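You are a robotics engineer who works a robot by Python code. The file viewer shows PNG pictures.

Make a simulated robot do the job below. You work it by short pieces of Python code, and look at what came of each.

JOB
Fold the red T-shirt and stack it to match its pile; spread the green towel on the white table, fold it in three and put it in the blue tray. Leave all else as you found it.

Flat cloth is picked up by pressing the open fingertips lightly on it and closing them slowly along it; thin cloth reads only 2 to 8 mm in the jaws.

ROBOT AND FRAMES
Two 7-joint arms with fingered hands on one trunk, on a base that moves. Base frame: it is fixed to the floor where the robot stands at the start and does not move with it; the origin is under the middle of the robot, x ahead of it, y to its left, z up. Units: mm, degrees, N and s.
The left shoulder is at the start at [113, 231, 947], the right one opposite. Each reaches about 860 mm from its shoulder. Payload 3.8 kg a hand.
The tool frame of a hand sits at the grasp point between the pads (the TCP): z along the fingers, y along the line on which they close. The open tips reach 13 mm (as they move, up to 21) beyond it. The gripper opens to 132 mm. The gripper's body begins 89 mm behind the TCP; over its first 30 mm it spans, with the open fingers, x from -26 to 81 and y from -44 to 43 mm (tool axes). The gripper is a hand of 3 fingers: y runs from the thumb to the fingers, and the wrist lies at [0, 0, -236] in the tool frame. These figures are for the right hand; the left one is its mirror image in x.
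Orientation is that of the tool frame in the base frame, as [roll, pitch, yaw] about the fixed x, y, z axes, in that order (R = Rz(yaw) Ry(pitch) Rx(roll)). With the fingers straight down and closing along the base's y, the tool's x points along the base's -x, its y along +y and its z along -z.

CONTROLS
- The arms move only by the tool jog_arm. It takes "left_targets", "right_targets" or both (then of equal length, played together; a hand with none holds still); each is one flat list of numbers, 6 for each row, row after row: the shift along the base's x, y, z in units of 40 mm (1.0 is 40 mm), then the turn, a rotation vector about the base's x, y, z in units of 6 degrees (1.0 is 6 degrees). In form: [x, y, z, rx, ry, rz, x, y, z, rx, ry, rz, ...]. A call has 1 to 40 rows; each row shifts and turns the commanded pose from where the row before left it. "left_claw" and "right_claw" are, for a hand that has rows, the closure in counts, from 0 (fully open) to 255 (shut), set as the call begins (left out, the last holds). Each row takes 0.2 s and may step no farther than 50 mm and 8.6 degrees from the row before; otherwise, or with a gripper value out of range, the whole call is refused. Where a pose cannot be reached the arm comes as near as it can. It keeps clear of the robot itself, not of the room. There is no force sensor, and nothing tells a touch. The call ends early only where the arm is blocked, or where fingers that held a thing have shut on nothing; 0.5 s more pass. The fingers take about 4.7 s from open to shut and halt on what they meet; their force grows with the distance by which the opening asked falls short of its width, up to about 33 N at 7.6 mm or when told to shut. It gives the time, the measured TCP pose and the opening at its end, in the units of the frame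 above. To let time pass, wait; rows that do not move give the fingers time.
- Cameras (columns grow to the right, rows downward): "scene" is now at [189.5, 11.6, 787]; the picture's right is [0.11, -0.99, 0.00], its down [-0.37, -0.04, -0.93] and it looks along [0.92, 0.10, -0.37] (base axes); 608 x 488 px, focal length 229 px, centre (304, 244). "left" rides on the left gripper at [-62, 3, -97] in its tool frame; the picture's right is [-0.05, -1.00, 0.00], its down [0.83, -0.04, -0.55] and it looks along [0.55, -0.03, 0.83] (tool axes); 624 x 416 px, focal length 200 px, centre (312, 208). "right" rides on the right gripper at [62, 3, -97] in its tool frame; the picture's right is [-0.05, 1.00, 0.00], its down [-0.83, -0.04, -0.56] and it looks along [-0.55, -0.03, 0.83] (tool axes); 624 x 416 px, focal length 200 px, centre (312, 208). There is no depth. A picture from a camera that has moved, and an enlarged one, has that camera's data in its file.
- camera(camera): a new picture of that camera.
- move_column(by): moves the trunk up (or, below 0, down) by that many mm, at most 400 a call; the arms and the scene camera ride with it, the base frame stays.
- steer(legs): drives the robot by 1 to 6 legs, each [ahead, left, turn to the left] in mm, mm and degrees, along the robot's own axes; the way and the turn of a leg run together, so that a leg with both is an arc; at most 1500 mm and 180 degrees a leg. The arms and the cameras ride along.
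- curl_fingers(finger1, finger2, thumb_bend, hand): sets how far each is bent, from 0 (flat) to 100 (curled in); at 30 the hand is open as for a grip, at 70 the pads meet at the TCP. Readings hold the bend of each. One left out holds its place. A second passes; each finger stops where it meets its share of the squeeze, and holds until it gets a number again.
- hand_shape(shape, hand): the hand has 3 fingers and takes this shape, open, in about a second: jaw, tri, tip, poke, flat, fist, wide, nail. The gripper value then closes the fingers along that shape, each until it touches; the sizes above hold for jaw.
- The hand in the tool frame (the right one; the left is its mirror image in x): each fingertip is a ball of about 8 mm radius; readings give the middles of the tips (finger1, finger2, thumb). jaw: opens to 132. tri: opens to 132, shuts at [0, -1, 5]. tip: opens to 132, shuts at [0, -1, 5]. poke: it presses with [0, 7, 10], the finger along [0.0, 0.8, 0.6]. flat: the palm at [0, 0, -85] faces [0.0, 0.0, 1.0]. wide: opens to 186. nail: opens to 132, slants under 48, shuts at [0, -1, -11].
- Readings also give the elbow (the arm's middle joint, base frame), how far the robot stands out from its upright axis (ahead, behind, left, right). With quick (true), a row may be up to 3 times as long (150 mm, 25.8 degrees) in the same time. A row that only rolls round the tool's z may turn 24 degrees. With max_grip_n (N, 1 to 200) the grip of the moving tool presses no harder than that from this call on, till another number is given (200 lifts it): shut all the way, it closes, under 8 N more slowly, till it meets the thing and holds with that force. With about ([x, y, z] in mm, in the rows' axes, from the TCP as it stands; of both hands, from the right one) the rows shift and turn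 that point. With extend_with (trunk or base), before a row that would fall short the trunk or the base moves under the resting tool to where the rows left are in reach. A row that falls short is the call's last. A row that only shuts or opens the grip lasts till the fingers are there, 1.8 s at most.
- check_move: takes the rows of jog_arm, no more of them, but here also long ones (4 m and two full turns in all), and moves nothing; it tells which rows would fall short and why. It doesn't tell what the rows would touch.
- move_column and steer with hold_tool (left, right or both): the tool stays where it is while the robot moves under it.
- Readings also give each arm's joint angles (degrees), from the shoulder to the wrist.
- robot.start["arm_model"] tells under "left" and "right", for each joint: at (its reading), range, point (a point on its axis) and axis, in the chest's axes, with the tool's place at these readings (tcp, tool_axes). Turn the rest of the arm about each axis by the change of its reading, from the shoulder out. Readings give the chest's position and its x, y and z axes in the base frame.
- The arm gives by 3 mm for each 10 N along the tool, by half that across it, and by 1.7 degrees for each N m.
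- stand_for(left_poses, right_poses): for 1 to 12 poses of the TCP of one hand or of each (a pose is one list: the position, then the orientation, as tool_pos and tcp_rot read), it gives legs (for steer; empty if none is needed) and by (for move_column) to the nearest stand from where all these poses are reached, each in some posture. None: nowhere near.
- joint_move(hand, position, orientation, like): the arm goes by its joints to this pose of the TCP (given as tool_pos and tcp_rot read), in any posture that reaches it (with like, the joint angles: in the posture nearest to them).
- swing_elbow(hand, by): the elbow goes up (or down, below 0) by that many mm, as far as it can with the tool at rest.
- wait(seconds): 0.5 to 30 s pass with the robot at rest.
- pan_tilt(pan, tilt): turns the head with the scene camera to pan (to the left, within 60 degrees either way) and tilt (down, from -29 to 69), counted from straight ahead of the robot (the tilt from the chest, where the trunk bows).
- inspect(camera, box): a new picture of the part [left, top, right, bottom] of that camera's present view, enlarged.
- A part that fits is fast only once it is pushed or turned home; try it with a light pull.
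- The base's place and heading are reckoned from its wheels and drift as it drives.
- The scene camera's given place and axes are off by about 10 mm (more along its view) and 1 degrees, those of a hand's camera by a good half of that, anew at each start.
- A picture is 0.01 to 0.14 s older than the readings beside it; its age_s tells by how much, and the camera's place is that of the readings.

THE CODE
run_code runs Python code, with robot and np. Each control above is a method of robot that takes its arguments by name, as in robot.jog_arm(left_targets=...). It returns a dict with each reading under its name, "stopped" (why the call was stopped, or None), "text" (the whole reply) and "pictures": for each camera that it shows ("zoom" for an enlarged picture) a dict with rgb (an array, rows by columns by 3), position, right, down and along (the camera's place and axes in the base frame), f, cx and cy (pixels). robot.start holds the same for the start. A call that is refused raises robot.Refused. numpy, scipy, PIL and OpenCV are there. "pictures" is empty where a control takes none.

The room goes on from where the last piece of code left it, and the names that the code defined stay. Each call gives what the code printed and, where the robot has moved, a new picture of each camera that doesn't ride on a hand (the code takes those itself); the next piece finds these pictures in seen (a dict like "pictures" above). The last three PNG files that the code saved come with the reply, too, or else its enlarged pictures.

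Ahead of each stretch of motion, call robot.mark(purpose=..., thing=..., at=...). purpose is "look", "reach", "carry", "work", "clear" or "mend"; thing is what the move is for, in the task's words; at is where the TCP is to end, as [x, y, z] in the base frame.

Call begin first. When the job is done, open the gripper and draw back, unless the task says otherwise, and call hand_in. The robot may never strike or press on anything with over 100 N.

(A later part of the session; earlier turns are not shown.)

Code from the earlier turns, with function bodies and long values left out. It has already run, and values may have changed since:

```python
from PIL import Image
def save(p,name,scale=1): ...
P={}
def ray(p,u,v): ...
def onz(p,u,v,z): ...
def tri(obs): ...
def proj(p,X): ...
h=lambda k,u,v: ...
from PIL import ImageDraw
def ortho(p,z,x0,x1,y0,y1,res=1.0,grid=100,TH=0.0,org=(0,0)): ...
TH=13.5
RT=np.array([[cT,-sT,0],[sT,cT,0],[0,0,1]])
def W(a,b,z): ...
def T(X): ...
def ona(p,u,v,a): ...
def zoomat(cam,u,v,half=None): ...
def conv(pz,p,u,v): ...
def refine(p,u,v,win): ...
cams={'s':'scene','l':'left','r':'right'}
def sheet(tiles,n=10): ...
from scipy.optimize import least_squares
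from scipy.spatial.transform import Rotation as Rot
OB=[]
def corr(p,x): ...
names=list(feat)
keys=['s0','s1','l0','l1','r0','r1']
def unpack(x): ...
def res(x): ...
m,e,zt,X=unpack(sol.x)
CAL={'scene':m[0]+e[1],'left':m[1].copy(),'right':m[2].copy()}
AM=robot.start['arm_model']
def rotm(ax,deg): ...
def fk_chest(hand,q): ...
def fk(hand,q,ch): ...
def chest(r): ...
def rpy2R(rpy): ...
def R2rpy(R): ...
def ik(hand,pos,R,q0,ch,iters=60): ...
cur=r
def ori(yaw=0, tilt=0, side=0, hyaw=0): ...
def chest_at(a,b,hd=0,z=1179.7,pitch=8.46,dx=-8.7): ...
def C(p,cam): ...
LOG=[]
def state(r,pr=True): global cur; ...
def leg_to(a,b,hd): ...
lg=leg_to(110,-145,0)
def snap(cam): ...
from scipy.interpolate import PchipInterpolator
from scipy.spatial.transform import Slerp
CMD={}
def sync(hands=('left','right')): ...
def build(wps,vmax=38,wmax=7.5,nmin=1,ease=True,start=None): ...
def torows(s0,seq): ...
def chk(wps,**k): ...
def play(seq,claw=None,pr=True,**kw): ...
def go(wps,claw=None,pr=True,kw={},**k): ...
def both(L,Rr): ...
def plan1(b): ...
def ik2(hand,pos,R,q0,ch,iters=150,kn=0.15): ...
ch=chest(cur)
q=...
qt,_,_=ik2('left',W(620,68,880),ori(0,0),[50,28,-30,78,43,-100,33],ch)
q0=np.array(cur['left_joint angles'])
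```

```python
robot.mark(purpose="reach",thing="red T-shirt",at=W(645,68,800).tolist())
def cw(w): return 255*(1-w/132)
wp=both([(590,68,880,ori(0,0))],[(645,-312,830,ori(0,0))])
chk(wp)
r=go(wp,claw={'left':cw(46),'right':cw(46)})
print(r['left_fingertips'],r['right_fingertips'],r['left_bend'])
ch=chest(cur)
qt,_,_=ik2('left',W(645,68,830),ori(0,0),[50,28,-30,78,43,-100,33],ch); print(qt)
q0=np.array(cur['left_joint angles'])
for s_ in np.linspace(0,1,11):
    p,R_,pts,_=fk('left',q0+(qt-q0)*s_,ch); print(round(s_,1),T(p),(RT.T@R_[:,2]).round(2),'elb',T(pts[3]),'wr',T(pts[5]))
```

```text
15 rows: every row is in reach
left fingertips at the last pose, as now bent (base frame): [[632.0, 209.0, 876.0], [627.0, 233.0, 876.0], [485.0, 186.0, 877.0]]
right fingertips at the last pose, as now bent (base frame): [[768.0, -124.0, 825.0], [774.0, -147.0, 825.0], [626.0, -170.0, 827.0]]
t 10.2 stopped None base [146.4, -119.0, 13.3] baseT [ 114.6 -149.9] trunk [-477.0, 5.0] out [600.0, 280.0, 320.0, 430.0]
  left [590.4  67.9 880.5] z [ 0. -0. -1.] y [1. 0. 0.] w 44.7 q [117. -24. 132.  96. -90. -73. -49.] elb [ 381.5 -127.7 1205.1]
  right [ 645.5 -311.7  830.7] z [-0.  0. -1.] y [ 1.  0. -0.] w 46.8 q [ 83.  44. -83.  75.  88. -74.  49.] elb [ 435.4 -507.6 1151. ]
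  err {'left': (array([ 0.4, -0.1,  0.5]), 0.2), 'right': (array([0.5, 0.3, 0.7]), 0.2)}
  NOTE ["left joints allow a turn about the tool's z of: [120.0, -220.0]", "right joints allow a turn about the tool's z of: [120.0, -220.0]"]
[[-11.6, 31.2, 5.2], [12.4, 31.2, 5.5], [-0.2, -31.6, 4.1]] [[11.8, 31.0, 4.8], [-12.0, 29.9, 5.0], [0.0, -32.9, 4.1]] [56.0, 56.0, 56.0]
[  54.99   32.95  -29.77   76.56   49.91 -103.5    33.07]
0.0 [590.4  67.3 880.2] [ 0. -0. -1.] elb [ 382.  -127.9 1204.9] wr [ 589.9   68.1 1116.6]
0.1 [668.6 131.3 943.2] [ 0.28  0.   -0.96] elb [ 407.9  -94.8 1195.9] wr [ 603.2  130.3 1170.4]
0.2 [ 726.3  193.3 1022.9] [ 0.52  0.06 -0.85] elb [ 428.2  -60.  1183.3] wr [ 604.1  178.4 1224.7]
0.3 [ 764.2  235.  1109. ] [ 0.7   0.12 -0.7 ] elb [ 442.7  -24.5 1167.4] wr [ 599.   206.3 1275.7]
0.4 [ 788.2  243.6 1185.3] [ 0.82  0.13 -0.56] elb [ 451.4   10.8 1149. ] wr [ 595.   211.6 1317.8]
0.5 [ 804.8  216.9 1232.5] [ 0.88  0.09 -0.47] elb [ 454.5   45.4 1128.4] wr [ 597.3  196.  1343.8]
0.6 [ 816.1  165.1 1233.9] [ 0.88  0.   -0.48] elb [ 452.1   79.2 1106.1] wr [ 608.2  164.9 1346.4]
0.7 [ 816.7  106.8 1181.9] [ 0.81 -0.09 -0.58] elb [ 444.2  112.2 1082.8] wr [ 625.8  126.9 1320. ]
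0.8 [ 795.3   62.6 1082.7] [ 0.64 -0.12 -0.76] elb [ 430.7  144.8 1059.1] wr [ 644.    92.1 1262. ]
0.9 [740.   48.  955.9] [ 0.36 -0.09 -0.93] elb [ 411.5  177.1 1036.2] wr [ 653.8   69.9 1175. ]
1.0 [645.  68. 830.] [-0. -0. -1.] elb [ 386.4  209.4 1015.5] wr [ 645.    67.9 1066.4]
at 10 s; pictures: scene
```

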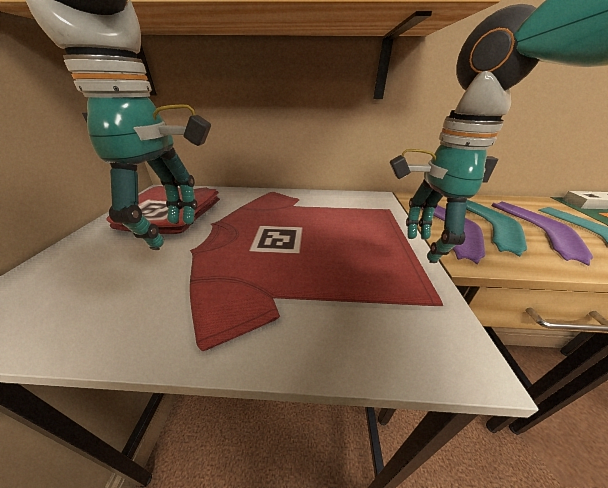

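```python
qt,_,_=ik2('left',W(645,68,865),ori(0,0),[50,28,-30,78,43,-100,33],ch); print(qt)
try:
    r=state(robot.joint_move(hand='left',position=W(645,68,865).tolist(),orientation=R2rpy(ori(0,0)).tolist(),like=qt.tolist())); print(r['text'][:300])
    CMD['left']=(W(645,68,865),ori(0,0))
except robot.Refused as ex: print('refused',ex)
```

```text
[  59.05   37.26  -33.69   79.06   56.95 -104.47   36.83]
t 16.5 stopped None base [146.4, -119.0, 13.3] baseT [ 114.6 -149.9] trunk [-477.0, 5.0] out [600.0, 280.0, 450.0, 440.0]
  left [645.5  67.4 865.1] z [ 0.  0. -1.] y [ 1. -0.  0.] w 44.7 q [  59.   37.  -33.   79.   56. -105.   37.] elb [ 397.   222.5 1041. ]
  right [ 644.4 -312.   830.6] z [-0.  0. -1.] y [ 1.  0. -0.] w 46.8 q [ 83.  44. -83.  76.  88. -74.  49.] elb [ 436.1 -509.9 1150.9]
time: 16.5
left_tool_pos: [611.9, 216.2, 865.1]
left_tcp_rot: [179.9, -0.2, 103.5]
left_gripper_width: 44.7
left_shape: jaw
left_bend: [56.0, 56.0, 56.0]
left_fingertips: [[-11.6, 31.2, 5.2], [12.4, 31.2, 5.5], [-0.2, -31.6, 4.1]]
left_joint angles: [59.2, 37.2, -33.4, 79.4, 56.5, -104.8, 37.0]
left
at 17 s; pictures: scene
```

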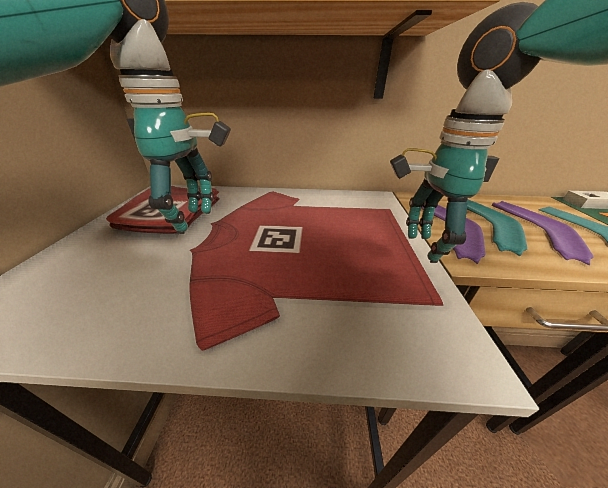

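```python
P['l3']=snap('left');P['r3']=snap('right');P['s3']=snap('scene')
def tips(hd):
    return np.array(cur[hd+'_tool_pos'])+np.array(cur[hd+'_fingertips'])@rpy2R(cur[hd+'_tcp_rot']).T
def marked(p,pts,scale=2,rad=4):
    im=Image.fromarray(p['rgb']).resize((int(p['rgb'].shape[1]*scale),int(p['rgb'].shape[0]*scale)),Image.LANCZOS); d=ImageDraw.Draw(im)
    for u,v in proj(p,np.array(pts).reshape(-1,3))*scale: d.ellipse((u-rad,v-rad,u+rad,v+rad),outline=(255,255,0))
    return im
def down(hd,z=764):
    t=tips(hd).copy(); t[:,2]=z; return t
marked(P['l3'],np.r_[tips('left'),down('left'),X]).save('l.png')
marked(P['r3'],np.r_[tips('right'),down('right'),X]).save('r.png')
marked(P['s3'],np.r_[tips('left'),tips('right'),down('left'),down('right'),X]).save('s.png')
```

```text
at 17 s; pictures: l.png, r.png, s.png
```

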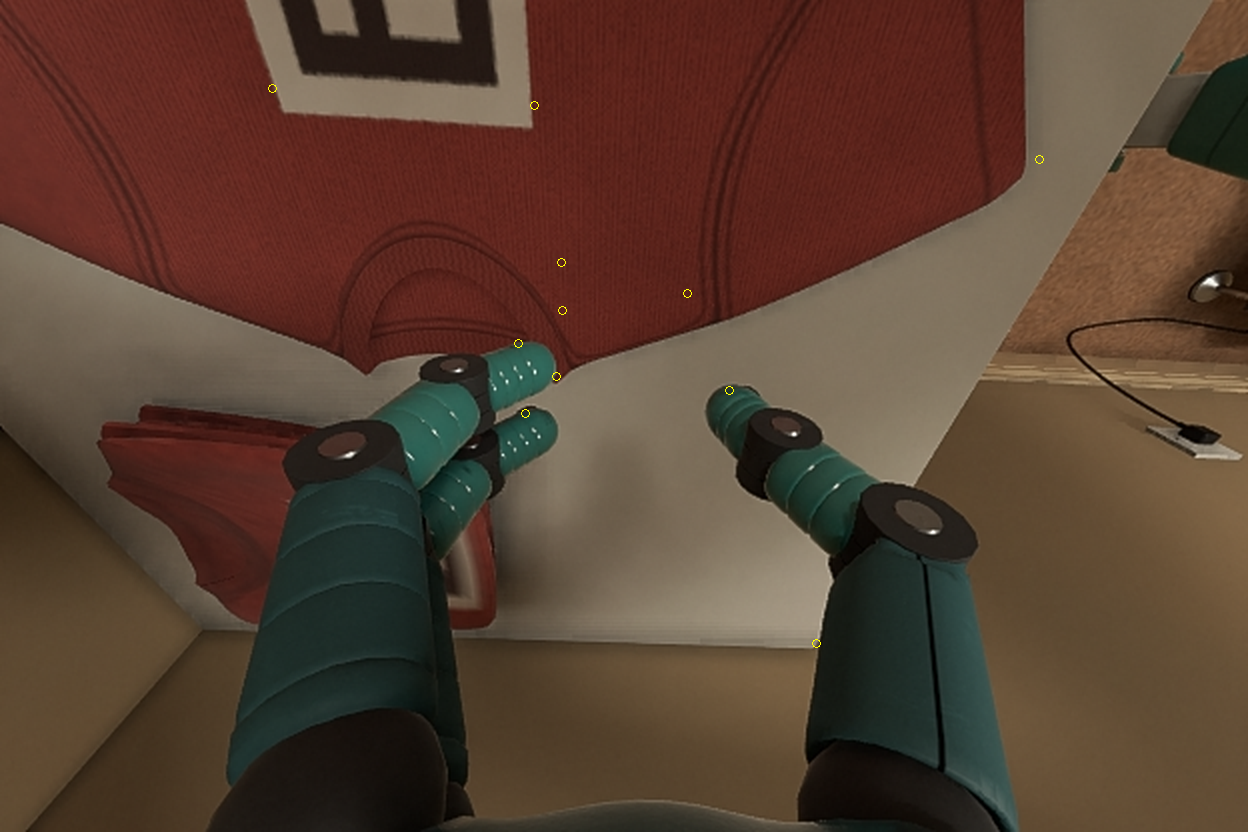

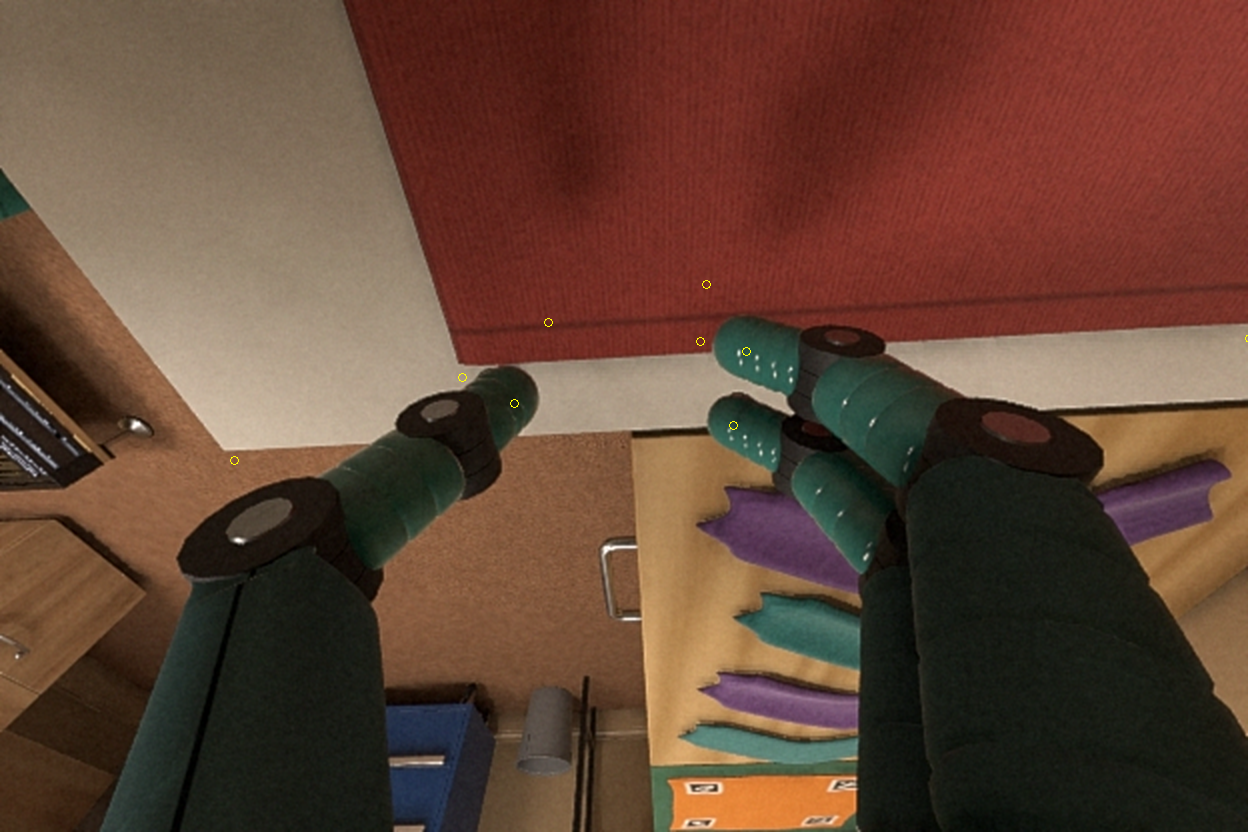

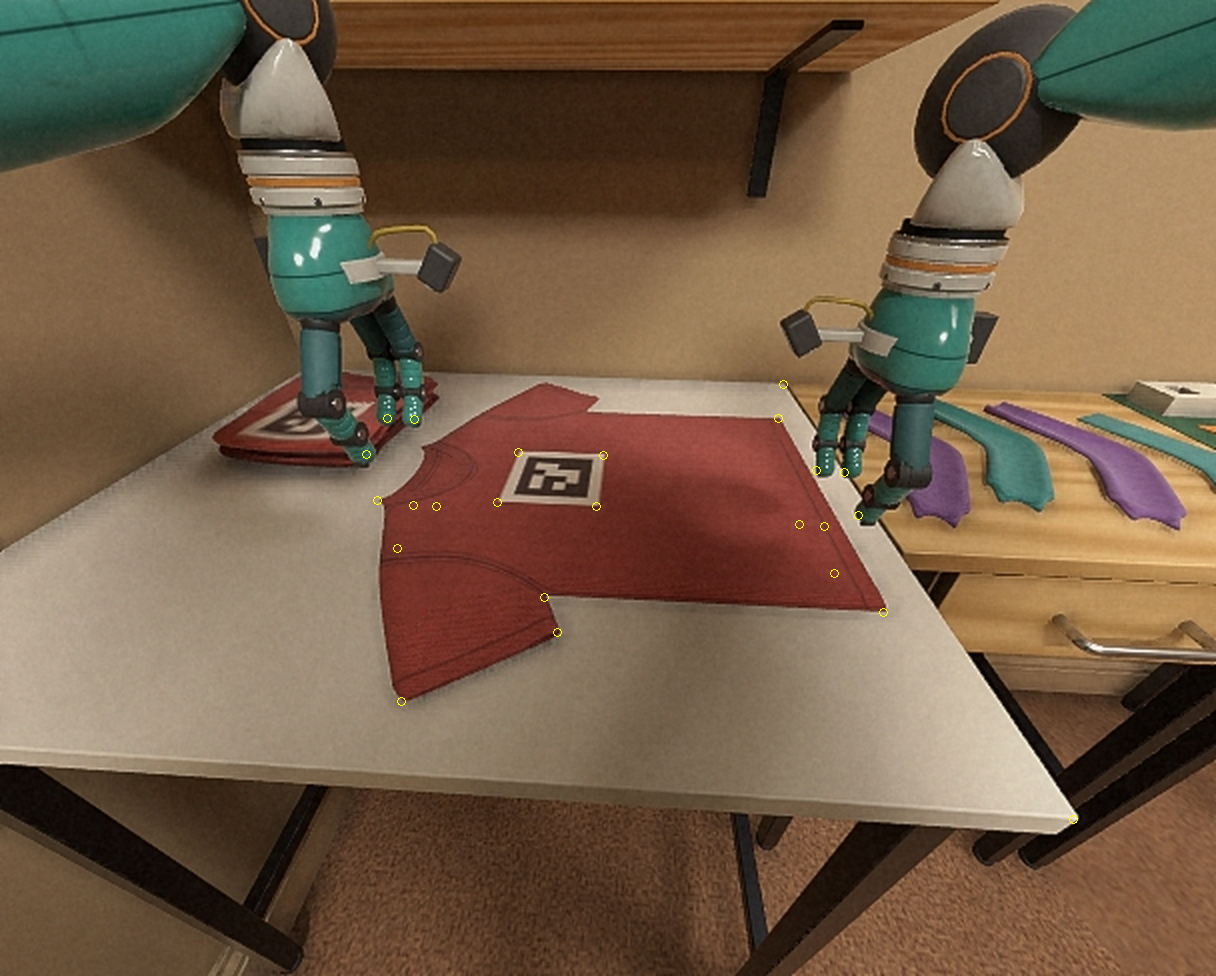

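```python
def uncorr(p,x):
    R2=np.stack([p['right'],p['down'],p['along']],1); Rc=R2@Rot.from_rotvec(np.radians(x[3:6])).as_matrix().T
    q=dict(p); q['position']=p['position']-Rc@x[:3]; q['right'],q['down'],q['along']=Rc.T; return q
RAW={k:P[k] for k in keys}
for k in ['s2','l2','r2','s3','l3','r3']: RAW[k]=uncorr(P[k],CAL[cams[k[0]]])
new={'l3':{'mNL':(532,128),'mFL':(282,112),'slv':(1024,177),'neckN':(568,378)},
 'r3':{'hemN':(459,363),'tNR':(222,450)},
 'r2':{'tNR':(502,180),'hemN':(557,297),'hemF':(585,481),'slv':(836,199),'slw':(751,255),'mNL':(795,363),'mNR':(724,366),'mFL':(786,421),'mFR':(720,424),'tFR':(570,533)}}
OB2=list(OB)
for k,d in new.items():
    for f_,(u,v) in d.items():
        q=refine(P[k],u/2,v/2,3); OB2.append((f_,k,*q)); 
        if np.hypot(q[0]-u/2,q[1]-v/2)>1.5: print('moved',k,f_,q*2,u,v); OB2[-1]=(f_,k,u/2,v/2)
for k,fl in {'l2':['mNL','mNR','mFL','mFR','hemN','tNR','slv','pit'],'s3':['mNL','mNR','mFL','mFR','hemN','hemF','tNR','slw']}.items():
    for f_ in fl:
        u,v=proj(P[k],X[names.index(f_)]); q=refine(P[k],u,v,4); q=refine(P[k],*q,3); OB2.append((f_,k,*q)); print(k,f_,np.round(q-[u,v],1))
TIPOB=[('l3',tips('left'),np.array([(527,368),(533,430),(731,412)])/2),('r3',tips('right'),np.array([(742,345),(733,418),(512,392)])/2)]
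keys2=list(RAW); nk=len(keys2)
def drift(p,d):
    Rz=rotm([0,0,1],d[2]); c0=np.array([146,-119,0.]); q=dict(p); q['position']=Rz@(p['position']-c0)+c0+[d[0],d[1],0]
    for n_ in ('right','down','along'): q[n_]=Rz@p[n_]
    return q
def res2(x):
    m=x[:18].reshape(3,6);e=x[18:18+6*nk].reshape(nk,6);zt=x[18+6*nk];d=x[19+6*nk:22+6*nk];XX=x[22+6*nk:].reshape(-1,3); r=[]
    Q={k:corr(RAW[k],m['slr'.index(k[0])]+e[i]) for i,k in enumerate(keys2)}
    for k in Q:
        if k[1] in '23': Q[k]=drift(Q[k],d)
    for f_,k,u,v in OB2: r+=list((proj(Q[k],XX[names.index(f_)])-[u,v])/(0.3 if k[1]=='1' else 0.5))
    for k,t,uv in TIPOB: r+=list(((proj(corr(RAW[k],m['slr'.index(k[0])]),t)-uv)/2.0).ravel())
    r+=list(m[0]/[6,6,10,.7,.7,.7])+list(m[1]/[4,4,5,.4,.4,.4])+list(m[2]/[4,4,5,.4,.4,.4])+list(d/[4,4,.4])
    for i,k in enumerate(keys2): r+=list(e[i]/([1,1,1,.1,.1,.1] if k[0]=='s' else [2,2,2,.25,.25,.25]))
    for i,f_ in enumerate(names): r.append((XX[i,2]-zt)/0.5 if f_[0]=='t' else (XX[i,2]-zt-3)/1.5)
    return np.array(r)
sol=least_squares(res2,np.r_[m.ravel(),np.zeros(6*nk),761,0,0,0,X.ravel()],loss='soft_l1')
x=sol.x; m=x[:18].reshape(3,6);e=x[18:18+6*nk].reshape(nk,6);zt=x[18+6*nk];d=x[19+6*nk:22+6*nk];X=x[22+6*nk:].reshape(-1,3)
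print(m,'zt',zt,'sd',np.sqrt(np.linalg.inv(sol.jac.T@sol.jac)[18+6*nk,18+6*nk]),'drift',d,'cost',sol.cost)
for k,ee in zip(keys2,e): print(k,ee)
Xn=(X-[146,-119,0]-[d[0],d[1],0])@rotm([0,0,1],d[2])+[146,-119,0]
for n_,x_ in zip(names,Xn): print(n_,T(x_))
CAL={'scene':m[0].copy(),'left':m[1].copy(),'right':m[2].copy()}
```

```text
moved r2 tFR [570.17 529.47] 570 533
l2 mNL [0.7 0.6]
l2 mNR [0.5 0.7]
l2 mFL [1.  1.3]
l2 mFR [0.7 1.6]
l2 hemN [0.2 0.4]
l2 tNR [0.1 0.4]
l2 slv [1.  0.3]
l2 pit [0.3 0.3]
s3 mNL [ 0.7 -0.2]
s3 mNR [ 0.7 -0.4]
s3 mFL [ 0.6 -0.3]
s3 mFR [ 0.8 -0.5]
s3 hemN [ 1.5 -0.8]
s3 hemF [ 0.7 -0.2]
s3 tNR [ 3.1 -0.7]
s3 slw [ 1.3 -0.6]
[[-7.22  0.08  8.86  0.27  1.49  0.23]
 [-1.93 -2.8  -6.06 -0.47  0.13 -0.18]
 [-1.82  2.11  9.99 -0.38  0.26  0.44]] zt 761.8039432872876 sd 2.2066468219565025 drift [ 1.1   1.09 -0.05] cost 36.50331479930068
s0 [ 0.31 -0.01 -0.37  0.01  0.04  0.  ]
s1 [-0.08 -0.28  0.31 -0.01  0.01 -0.03]
l0 [-0.33  0.98  1.06 -0.09  0.02 -0.06]
l1 [-0.21 -0.24  0.48  0.01  0.01  0.04]
r0 [ 0.27 -0.32  0.71 -0.17  0.06 -0.02]
r1 [-0.1   0.27  0.75  0.06 -0.03  0.08]
s2 [ 0. -0. -0. -0.  0.  0.]
l2 [-0.55  0.11 -0.51  0.02  0.   -0.06]
r2 [-0.18 -0.03 -0.05 -0.    0.02  0.06]
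s3 [-0.38  0.3   0.12  0.01 -0.03  0.03]
l3 [ 0.13  1.28 -2.04 -0.18 -0.    0.02]
r3 [ 0.93  1.51  1.24 -0.05  0.09  0.03]
tNR [ 439.4 -375.8  761.8]
tNL [437.  409.1 761.8]
tFR [1038.1 -374.7  761.7]
slv [477.3   3.3 765. ]
slw [534.8 -87.1 766.3]
pit [569.9 -71.3 762.7]
hemN [ 572.5 -333.2  764.7]
hemF [ 904.3 -332.8  765.6]
neckN [684.4 119.  762.3]
mNL [688.7  -2.3 765. ]
mNR [ 688.8 -102.7  765.1]
mFL [789.1  -1.7 764.9]
mFR [ 789.5 -102.2  765.1]
at 17 s; pictures: none, as the robot has not moved
```

```python
r=go(both([(647,65,790,ori()),(647,65,774)],[(647,-308,790,ori()),(647,-308,774)]),vmax=22)
print(r['left_fingertips'],r['right_fingertips'],r['left_bend'],r['right_bend'])
def hands(tag=None,sc=1.5):
    pl=snap('left');pr=snap('right')
    if tag: P['l'+tag]=pl;P['r'+tag]=pr
    im=Image.fromarray(np.vstack([pl['rgb'],pr['rgb']])); im.resize((int(im.width*sc),int(im.height*sc)),Image.LANCZOS).save('h.png')
hands()
```

```text
t 18.2 stopped None base [146.4, -119.0, 13.3] baseT [ 114.6 -149.9] trunk [-477.0, 5.0] out [600.0, 280.0, 440.0, 420.0]
  left [647.9  64.8 775.8] z [ 0.01  0.   -1.  ] y [ 1.   -0.    0.01] w 44.7 q [ 55.  33. -37.  71.  51. -94.  33.] elb [ 384.1  207.1 1009. ]
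  right [ 646.8 -308.2  776.3] z [-0.  0. -1.] y [ 1.  0. -0.] w 46.8 q [ 79.  39. -84.  69.  85. -70.  47.] elb [ 436.1 -492.4 1118. ]
  err {'left': (array([ 0.9, -0.2,  1.8]), 0.4), 'right': (array([-0.2, -0.2,  2.3]), 0.2)}
  NOTE ["left joints allow a turn about the tool's z of: [210.0, -190.0]", "right joints allow a turn about the tool's z of: [120.0, -220.0]"]
[[-11.6, 31.2, 5.2], [12.4, 31.2, 5.5], [-0.2, -31.6, 4.1]] [[11.8, 31.0, 4.8], [-12.0, 29.9, 5.0], [0.0, -32.9, 4.1]] [56.0, 56.0, 56.0] [56.0, 56.0, 56.0]
at 18 s; pictures: scene, h.png
```

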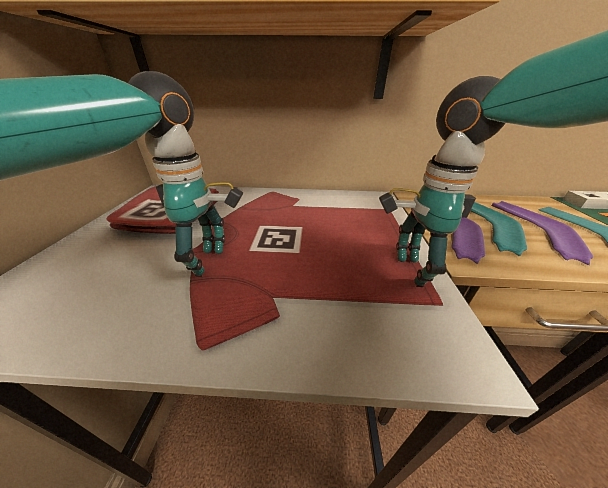

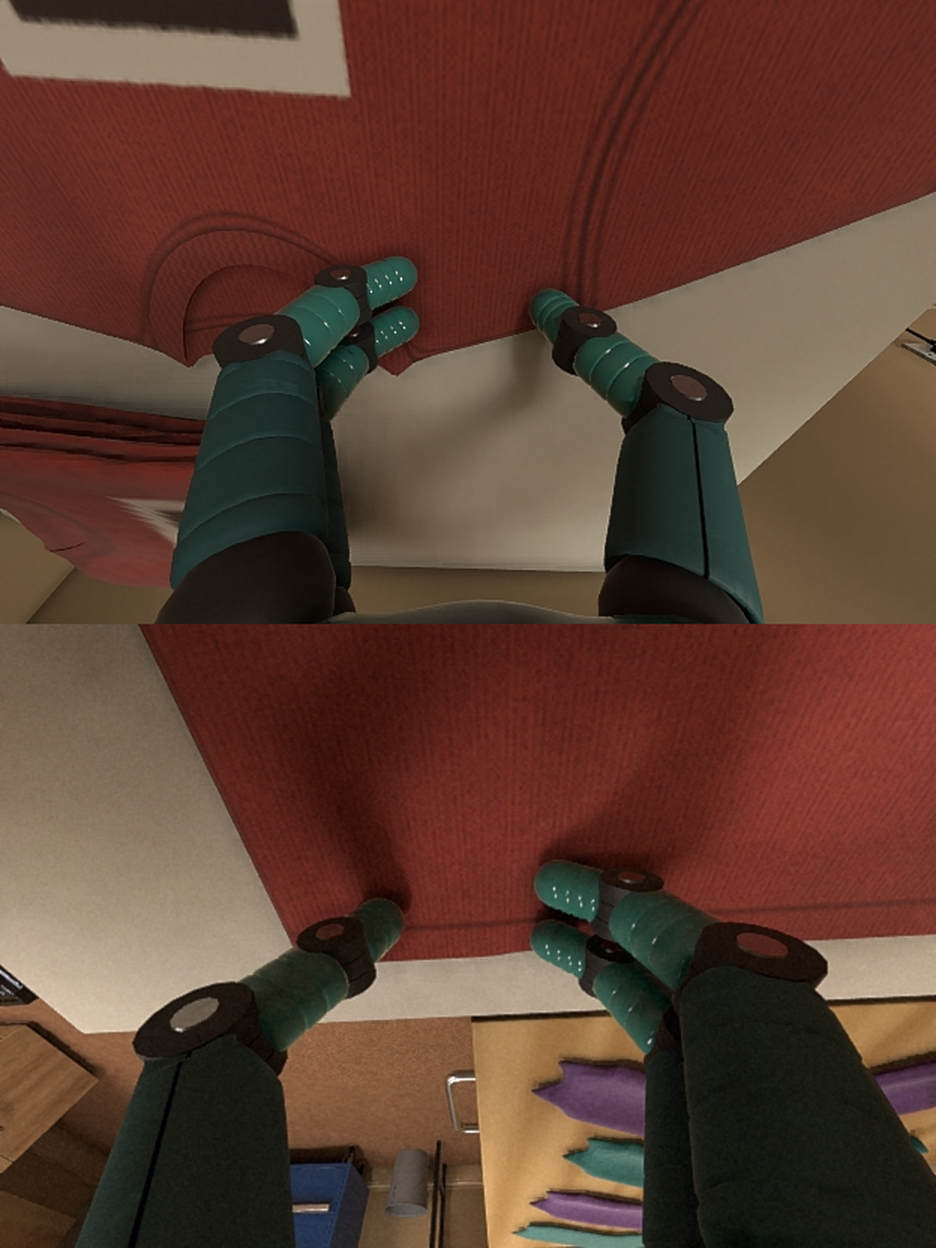

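```python
robot.mark(purpose="work",thing="red T-shirt",at=W(815,65,790).tolist())
r=go(both([(647,65,773)],[(647,-308,773)]),claw={'left':255,'right':255},nmin=9,ease=False)
print(r['left_fingertips'],r['right_fingertips'],r['left_bend'],r['right_bend'])
hands()
```

```text
t 22.8 stopped None base [146.4, -119.0, 13.3] baseT [ 114.6 -149.9] trunk [-477.0, 5.0] out [590.0, 280.0, 440.0, 420.0]
  left [648.1  64.4 776.1] z [ 0.01  0.   -1.  ] y [ 1.   -0.    0.01] w 0.0 q [ 55.  33. -37.  71.  51. -94.  33.] elb [ 384.7  205.9 1009. ]
  right [ 647.  -307.3  776.8] z [ 0.    0.01 -1.  ] y [1. 0. 0.] w 0.0 q [ 79.  39. -84.  69.  85. -70.  47.] elb [ 436.1 -492.4 1118. ]
  err {'left': (array([ 1.1, -0.6,  3.1]), 0.4), 'right': (array([0. , 0.7, 3.8]), 0.3)}
  NOTE ["left joints allow a turn about the tool's z of: [210.0, -190.0]", "right joints allow a turn about the tool's z of: [120.0, -220.0]"]
[[-12.2, 5.8, 6.4], [12.4, 5.9, 5.4], [0.1, -11.7, 4.8]] [[11.8, 3.7, 5.5], [-12.0, 4.6, 5.2], [0.6, -8.6, 3.8]] [71.0, 71.0, 70.0] [71.0, 71.0, 70.0]
at 23 s; pictures: scene, h.png
```

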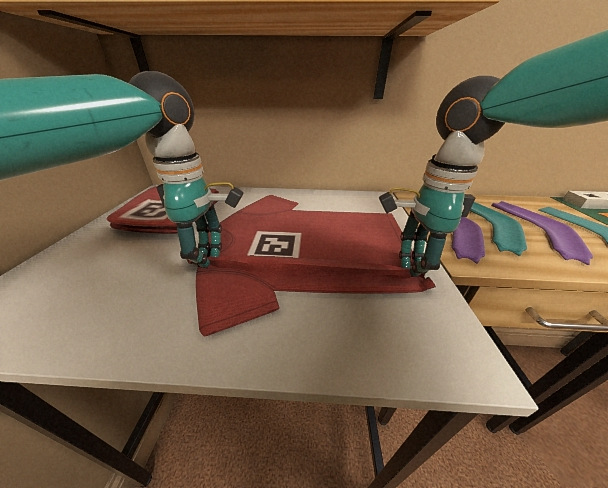

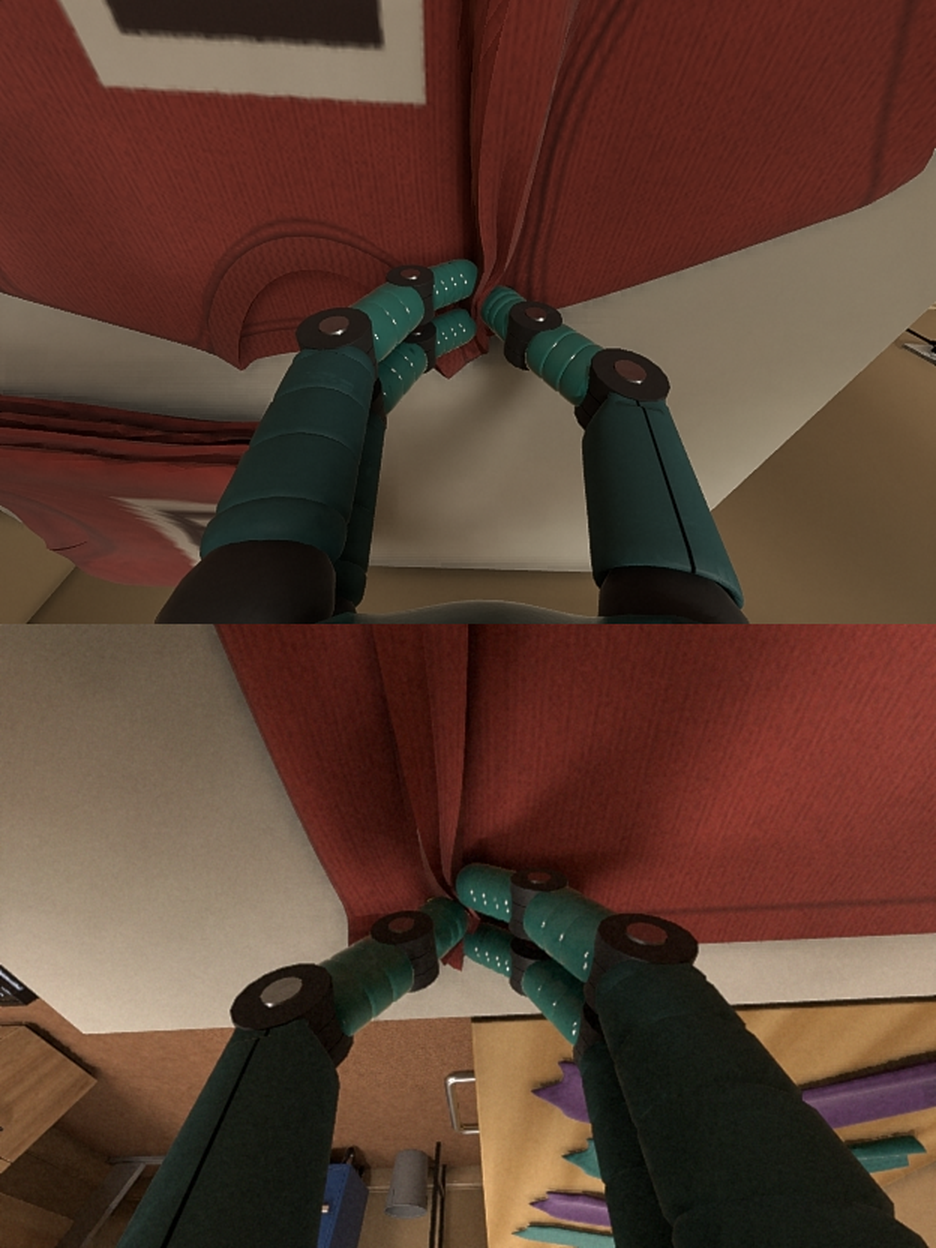

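```python
r=go(both([(640,65,830,ori(0,2)),(585,58,940,ori(0,9))],[(640,-308,830,ori(0,2)),(585,-315,940,ori(0,9))]),vmax=28)
hands()
```

```text
t 25.0 stopped None base [146.4, -119.0, 13.3] baseT [ 114.6 -149.9] trunk [-477.0, 5.0] out [520.0, 280.0, 520.0, 490.0]
  left [585.   57.8 940. ] z [ 0.16  0.   -0.99] y [0.99 0.   0.16] w 0.0 q [  63.   54.  -43.  108.   70. -100.   58.] elb [ 377.7  292.7 1102. ]
  right [ 584.  -315.1  940.8] z [ 0.15  0.   -0.99] y [0.99 0.01 0.15] w 0.0 q [ 90.  60. -80. 108.  84. -77.  67.] elb [ 401.5 -572.4 1218.9]
  err {'left': (array([-0. , -0.2,  0. ]), 0.3), 'right': (array([-1. , -0.1,  0.8]), 0.3)}
  NOTE ["left joints allow a turn about the tool's z of: [230.0, -120.0]", "right joints allow a turn about the tool's z of: [100.0, -240.0]"]
at 25 s; pictures: scene, h.png
```

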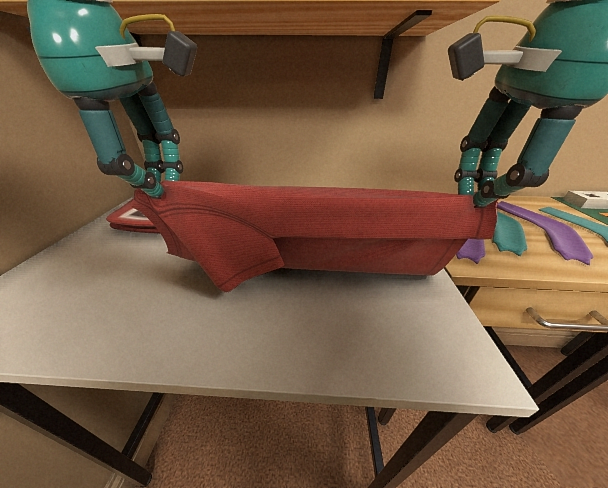

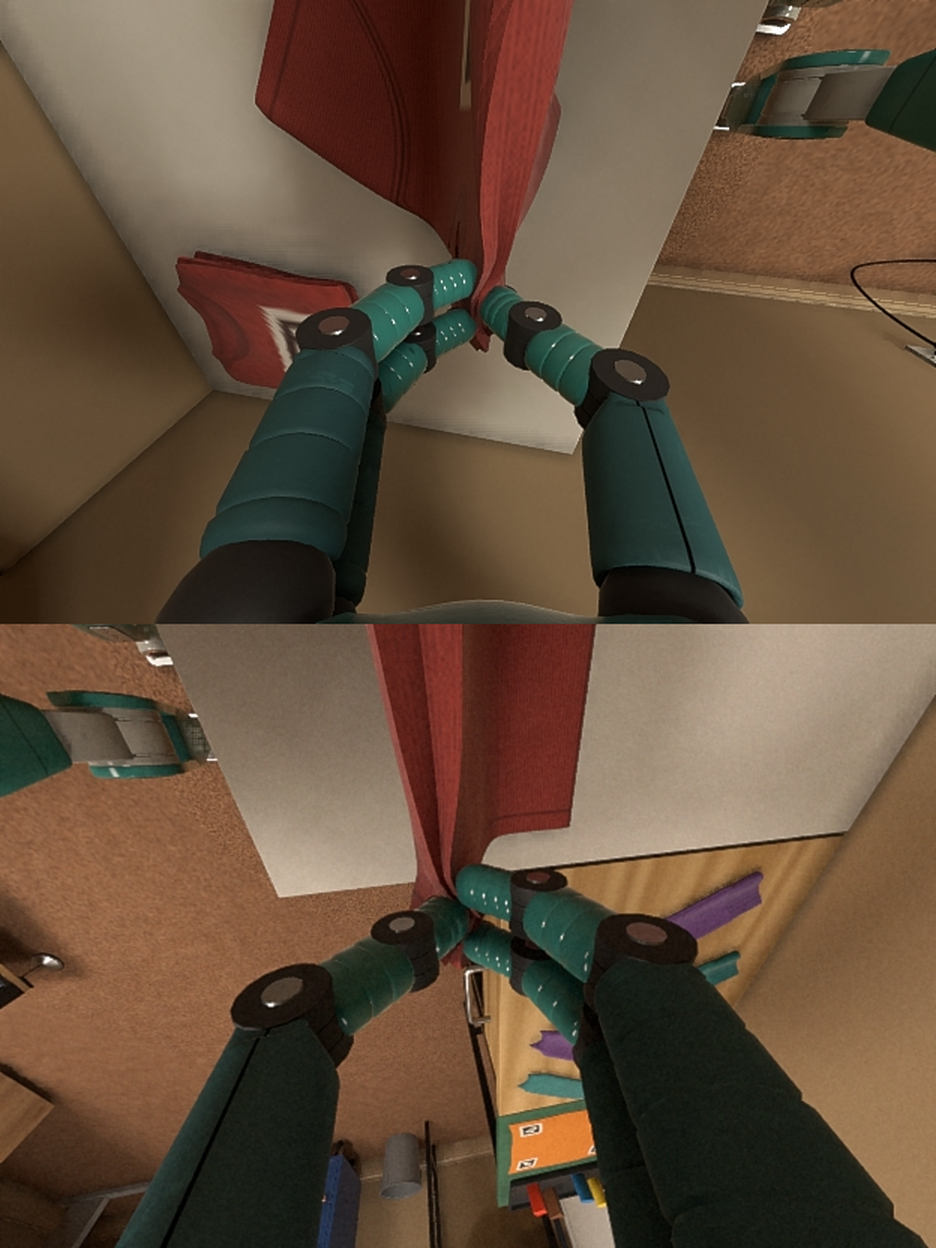

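```python
Q=lambda k:corr(RAW[k],CAL[cams[k[0]]])
x,e_=tri([(Q('l0'),601/2,595/2),(Q('l1'),604/2,530/2),(Q('l3'),1195/2,445/2)]);print('outlet',T(x),e_)
x,e_=tri([(Q('s1'),40/2,198/2),(Q('s3'),0,0)][:1]+[(Q('s1'),40/2,198/2)]) if False else (ona(Q('s1'),20,99,790),0);print('shelf FL',T(x))
def sim(hd,seq,q=None,ch=None,every=3):
    q=np.array(cur[hd+'_joint angles'],float) if q is None else q; ch=ch or chest(cur); out=[]
    for i,(p,R_) in enumerate(seq):
        q,e_,pts=ik(hd,p,R_,q,ch); out.append((T(pts[3]),T(pts[5]),e_))
        if every and (i%every==0 or i==len(seq)-1): print('  ',hd,i,T(p),'err %.0f'%e_,q.round(0),'elb',T(pts[3]),'wr',T(pts[5]))
    return q,out
def plan2(b): return [(500,b-35,1060,ori(0,13)),(458,b-45,1122,ori(0,15)),(500,b-30,1110,ori(0,17)),(660,b-5,945,ori(0,22)),(825,b,795,ori(0,28))]
sq=build(both(plan2(65),plan2(-308)),vmax=30)
sim('left',sq['left']); chk(both(plan2(65),plan2(-308)),vmax=30)
```

```text
outlet [-417.5  399.2  386.2] [5.3, 1.5, 3.8]
shelf FL [ 790.   413.4 1154.4]
   left 0 [579.2  55.8 948. ] err 0 [  63.   55.  -42.  110.   71. -101.   59.] elb [ 377.6  294.7 1105.9] wr [ 541.    55.8 1181.2]
   left 3 [ 534.    40.1 1011.2] err 0 [  69.   58.  -40.  121.   79. -106.   70.] elb [ 381.6  301.2 1142.6] wr [ 487.3   40.  1242.9]
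   left 6 [ 482.3   25.5 1086. ] err 0 [  81.   62.  -39.  129.   93. -109.   83.] elb [ 386.5  300.3 1204.6] wr [ 426.2   25.5 1315.7]
   left 9 [ 490.7   32.2 1113.3] err 0 [  84.   64.  -38.  128.   94. -109.   81.] elb [ 381.7  304.  1222.2] wr [ 423.1   32.2 1339.9]
   left 12 [ 556.8   47.3 1067.3] err 0 [  74.   60.  -37.  120.   79. -108.   69.] elb [ 384.   302.6 1169.4] wr [ 481.1   47.3 1291.3]
   left 15 [614.   55.6 997.8] err 0 [  64.   54.  -36.  112.   63. -102.   58.] elb [ 382.2  290.4 1109. ] wr [ 531.    55.5 1219.2]
   left 18 [673.3  61.1 932.2] err 0 [ 60.  48. -39.  99.  53. -92.  49.] elb [ 384.   271.5 1075.5] wr [ 582.8   61.  1150.6]
   left 21 [736.3  64.6 873.3] err 0 [ 61.  42. -43.  81.  47. -80.  41.] elb [ 396.4  239.7 1058. ] wr [ 637.    64.5 1087.8]
   left 24 [800.9  65.4 815.8] err 0 [ 65.  32. -45.  55.  45. -64.  31.] elb [ 418.7  182.  1051.6] wr [ 693.    65.3 1026.1]
   left 26 [825.  65. 795.] err 0 [ 69.  26. -45.  39.  46. -57.  25.] elb [ 430.7  144.7 1057.3] wr [ 714.    64.9 1003.7]
27 rows: every row is in reach
left fingertips at the last pose, as now bent (base frame): [[798.0, 246.0, 793.0], [791.0, 269.0, 792.0], [780.0, 254.0, 785.0]]
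right fingertips at the last pose, as now bent (base frame): [[876.0, -94.0, 792.0], [882.0, -117.0, 793.0], [868.0, -108.0, 788.0]]
at 26 s; pictures: scene
```

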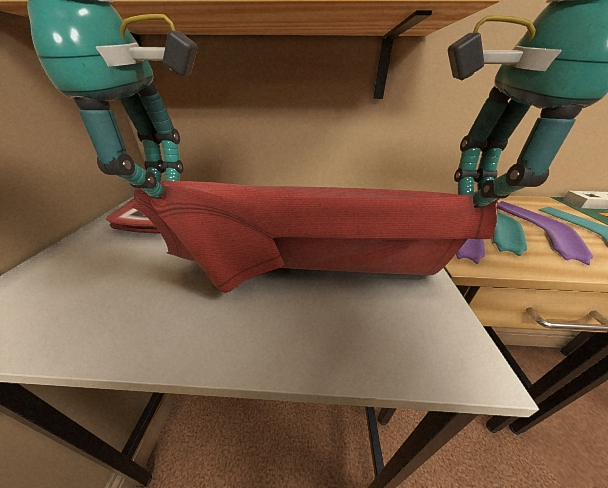

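```python
f=lambda b:[(505,b-25,1060,ori(0,13)),(458,b-35,1128,ori(0,15))]
r=go(both(f(65),f(-308)),vmax=28)
hands()
```

```text
t 28.3 stopped None base [146.4, -119.0, 13.3] baseT [ 114.6 -149.9] trunk [-477.0, 5.0] out [390.0, 280.0, 530.0, 540.0]
  left [ 458.3   29.6 1128. ] z [ 0.26  0.   -0.97] y [ 0.97 -0.    0.26] w 0.0 q [  97.   72.  -49.  132.  104. -101.   84.] elb [ 356.4  315.5 1280.3]
  right [ 457.4 -342.9 1129. ] z [ 0.25  0.   -0.97] y [0.97 0.   0.25] w 0.0 q [108.  80. -64. 132. 107. -92.  78.] elb [ 315.1 -627.8 1318.1]
  err {'left': (array([ 0.3, -0.4,  0. ]), 0.2), 'right': (array([-0.6,  0.1,  1. ]), 0.5)}
  NOTE ["left joints allow a turn about the tool's z of: [250.0, -90.0]", "right joints allow a turn about the tool's z of: [90.0, -250.0]"]
at 28 s; pictures: scene, h.png
```

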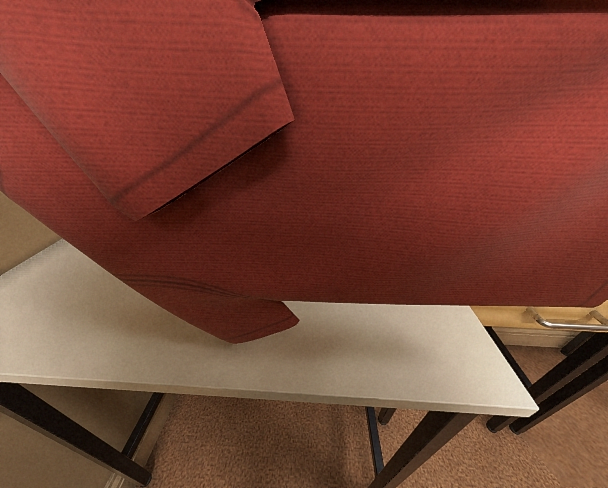

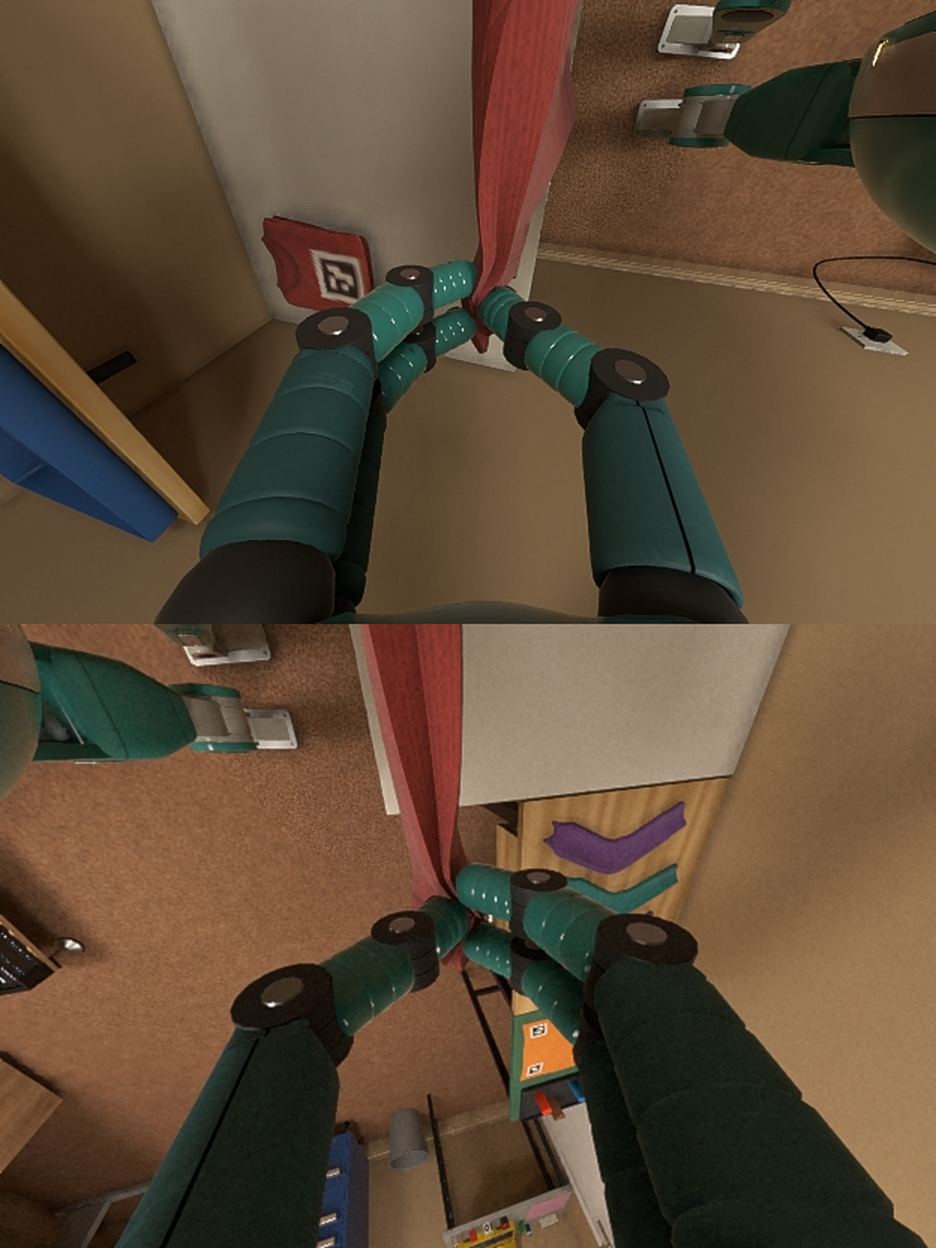

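```python
s=snap('scene')
for nm,(u,v) in {'tip':(235,343),'low':(299,322),'edge':(400,303),'hemcorner':(596,306),'flap edge':(400,14),'slv1':(137,220)}.items():
    print(nm,[T(ona(s,u,v,a)) for a in (445,460,480)])
print(T(s['position']))
save(robot.inspect(camera='scene',box=[150,270,350,400])['pictures']['zoom'],'z.png',1.3)
```

```text
tip [array([445. , -61.9, 840.5]), array([460. , -53.1, 815.5]), array([480. , -41.4, 782.1])]
low [array([ 445. , -122. ,  877.5]), array([ 460. , -120.8,  857.1]), array([ 480. , -119.2,  829.9])]
edge [array([ 445. , -197.6,  907.2]), array([ 460. , -205.9,  890.5]), array([ 480. , -216.9,  868.3])]
hemcorner [array([ 445. , -330.9,  914.9]), array([ 460. , -356. ,  899.2]), array([ 480. , -389.4,  878.3])]
flap edge [array([ 445. , -159.5, 1061.7]), array([ 460. , -163. , 1064.4]), array([ 480. , -167.6, 1068.1])]
slv1 [array([445. , -20.8, 969.5]), array([460. ,  -6.9, 960.6]), array([480. ,  11.7, 948.8])]
[ 325.7 -131.5 1039.7]
at 30 s; pictures: z.png
```

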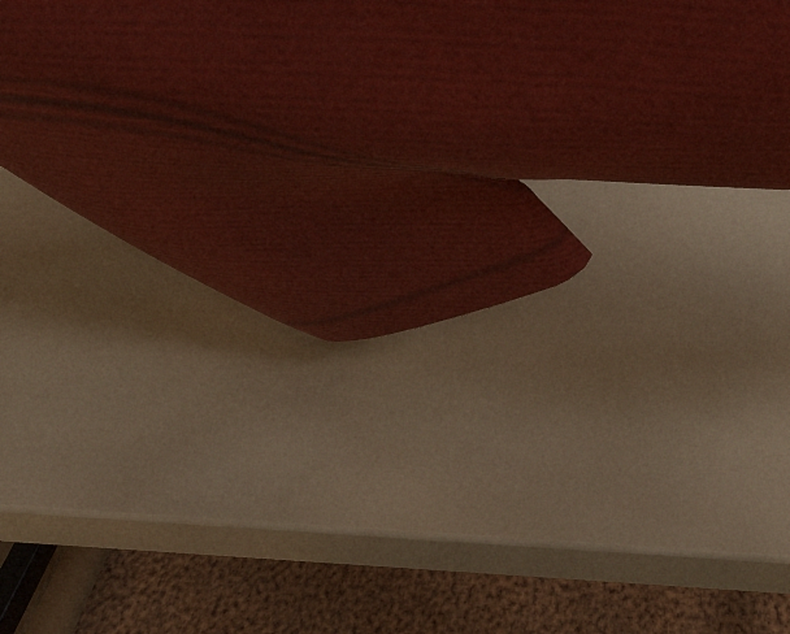

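```python
f=lambda b:[(464,b-32,1110,ori(0,15)),(508,b-20,1080,ori(0,17)),(600,b-9,995,ori(0,20)),(720,b-8,880,ori(0,25)),(800,b-8,812,ori(0,29)),(836,b-8,790,ori(0,30))]
wp=both(f(65),f(-308))
sq=build(wp,vmax=28); sim('left',sq['left']); sim('right',sq['right'],every=6)
c=chk(wp,vmax=28)
if 'every row is in reach' in c['text']:
    r=play(sq); hands()
    P['s4']=snap('scene'); ortho(P['s4'],766,400,1060,-420,440,res=0.8,grid=50,TH=TH).save('o1.png')
```

```text
left 0 [ 460.4   31.4 1118.5] err 0 [  95.   72.  -49.  133.  103. -100.   84.] elb [ 356.   318.2 1274.1] wr [ 398.9   31.3 1346.9]
   left 3 [ 514.9   46.3 1074.5] err 0 [ 87.  72. -53. 128.  90. -96.  76.] elb [ 356.6  326.2 1242.8] wr [ 444.9   46.2 1300.3]
   left 6 [ 573.6   54.1 1020.4] err 0 [ 81.  69. -57. 120.  79. -89.  69.] elb [ 366.6  321.6 1210.2] wr [ 496.1   54.1 1243.8]
   left 9 [631.4  57.1 964.8] err 0 [ 77.  63. -62. 110.  69. -82.  63.] elb [ 381.2  306.9 1177.7] wr [ 545.4   57.1 1185.1]
   left 12 [688.9  57.1 908.9] err 0 [ 74.  56. -65.  96.  62. -74.  58.] elb [ 397.8  282.2 1145.2] wr [ 593.7   57.1 1125.3]
   left 15 [748.   57.  854.6] err 0 [ 73.  47. -67.  78.  58. -64.  51.] elb [ 415.   245.1 1113.9] wr [ 642.7   57.  1066.3]
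   left 18 [810.6  57.  804.9] err 0 [ 73.  35. -68.  52.  59. -52.  40.] elb [ 433.7  181.9 1086.3] wr [ 694.8   56.9 1011.1]
   left 20 [836.  57. 790.] err 0 [ 75.  26. -67.  34.  63. -47.  29.] elb [ 442.1  135.6 1080.1] wr [717.7  56.9 994.7]
   right 0 [ 460.4 -341.6 1118.5] err 0 [107.  80. -65. 133. 105. -90.  79.] elb [ 317.6 -627.6 1314.1] wr [ 399.1 -341.7 1346.7]
   right 6 [ 573.6 -318.9 1020.4] err 0 [ 96.  67. -75. 119.  82. -81.  75.] elb [ 378.6 -593.5 1258.8] wr [ 496.1 -319.  1243.7]
   right 12 [ 688.9 -315.9  908.9] err 0 [ 87.  54. -82.  95.  68. -66.  66.] elb [ 418.5 -549.7 1189.1] wr [ 593.7 -316.  1125.2]
   right 18 [ 810.6 -316.   804.9] err 0 [ 80.  31. -83.  50.  67. -48.  46.] elb [ 446.3 -450.  1109.5] wr [ 694.8 -316.1 1011. ]
   right 20 [ 836. -316.  790.] err 0 [ 80.  22. -80.  30.  73. -44.  32.] elb [ 447.7 -399.8 1092.1] wr [ 717.7 -316.1  994.6]
21 rows: every row is in reach
left fingertips at the last pose, as now bent (base frame): [[810.0, 240.0, 788.0], [804.0, 264.0, 787.0], [793.0, 249.0, 780.0]]
right fingertips at the last pose, as now bent (base frame): [[889.0, -99.0, 787.0], [895.0, -122.0, 789.0], [881.0, -113.0, 783.0]]
t 34.7 stopped None base [146.4, -119.0, 13.3] baseT [ 114.6 -149.9] trunk [-477.0, 5.0] out [750.0, 280.0, 340.0, 320.0]
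  left [836.5  56.3 790. ] z [ 0.5   0.   -0.87] y [0.87 0.   0.5 ] w 0.0 q [ 75.  25. -65.  32.  62. -47.  28.] elb [ 441.4  129.5 1080.1]
  right [ 835.5 -315.8  790.3] z [ 0.5   0.   -0.87] y [0.87 0.   0.5 ] w 0.0 q [ 79.  21. -78.  29.  72. -45.  31.] elb [ 446.6 -397.4 1091.1]
  err {'left': (array([ 0.5, -0.7,  0. ]), 0.2), 'right': (array([-0.5,  0.2,  0.3]), 0.2)}
  NOTE ["left joints allow a turn about the tool's z of: [200.0, -150.0]", "right joints allow a turn about the tool's z of: [140.0, -200.0]"]
at 35 s; pictures: scene, h.png, o1.png
```

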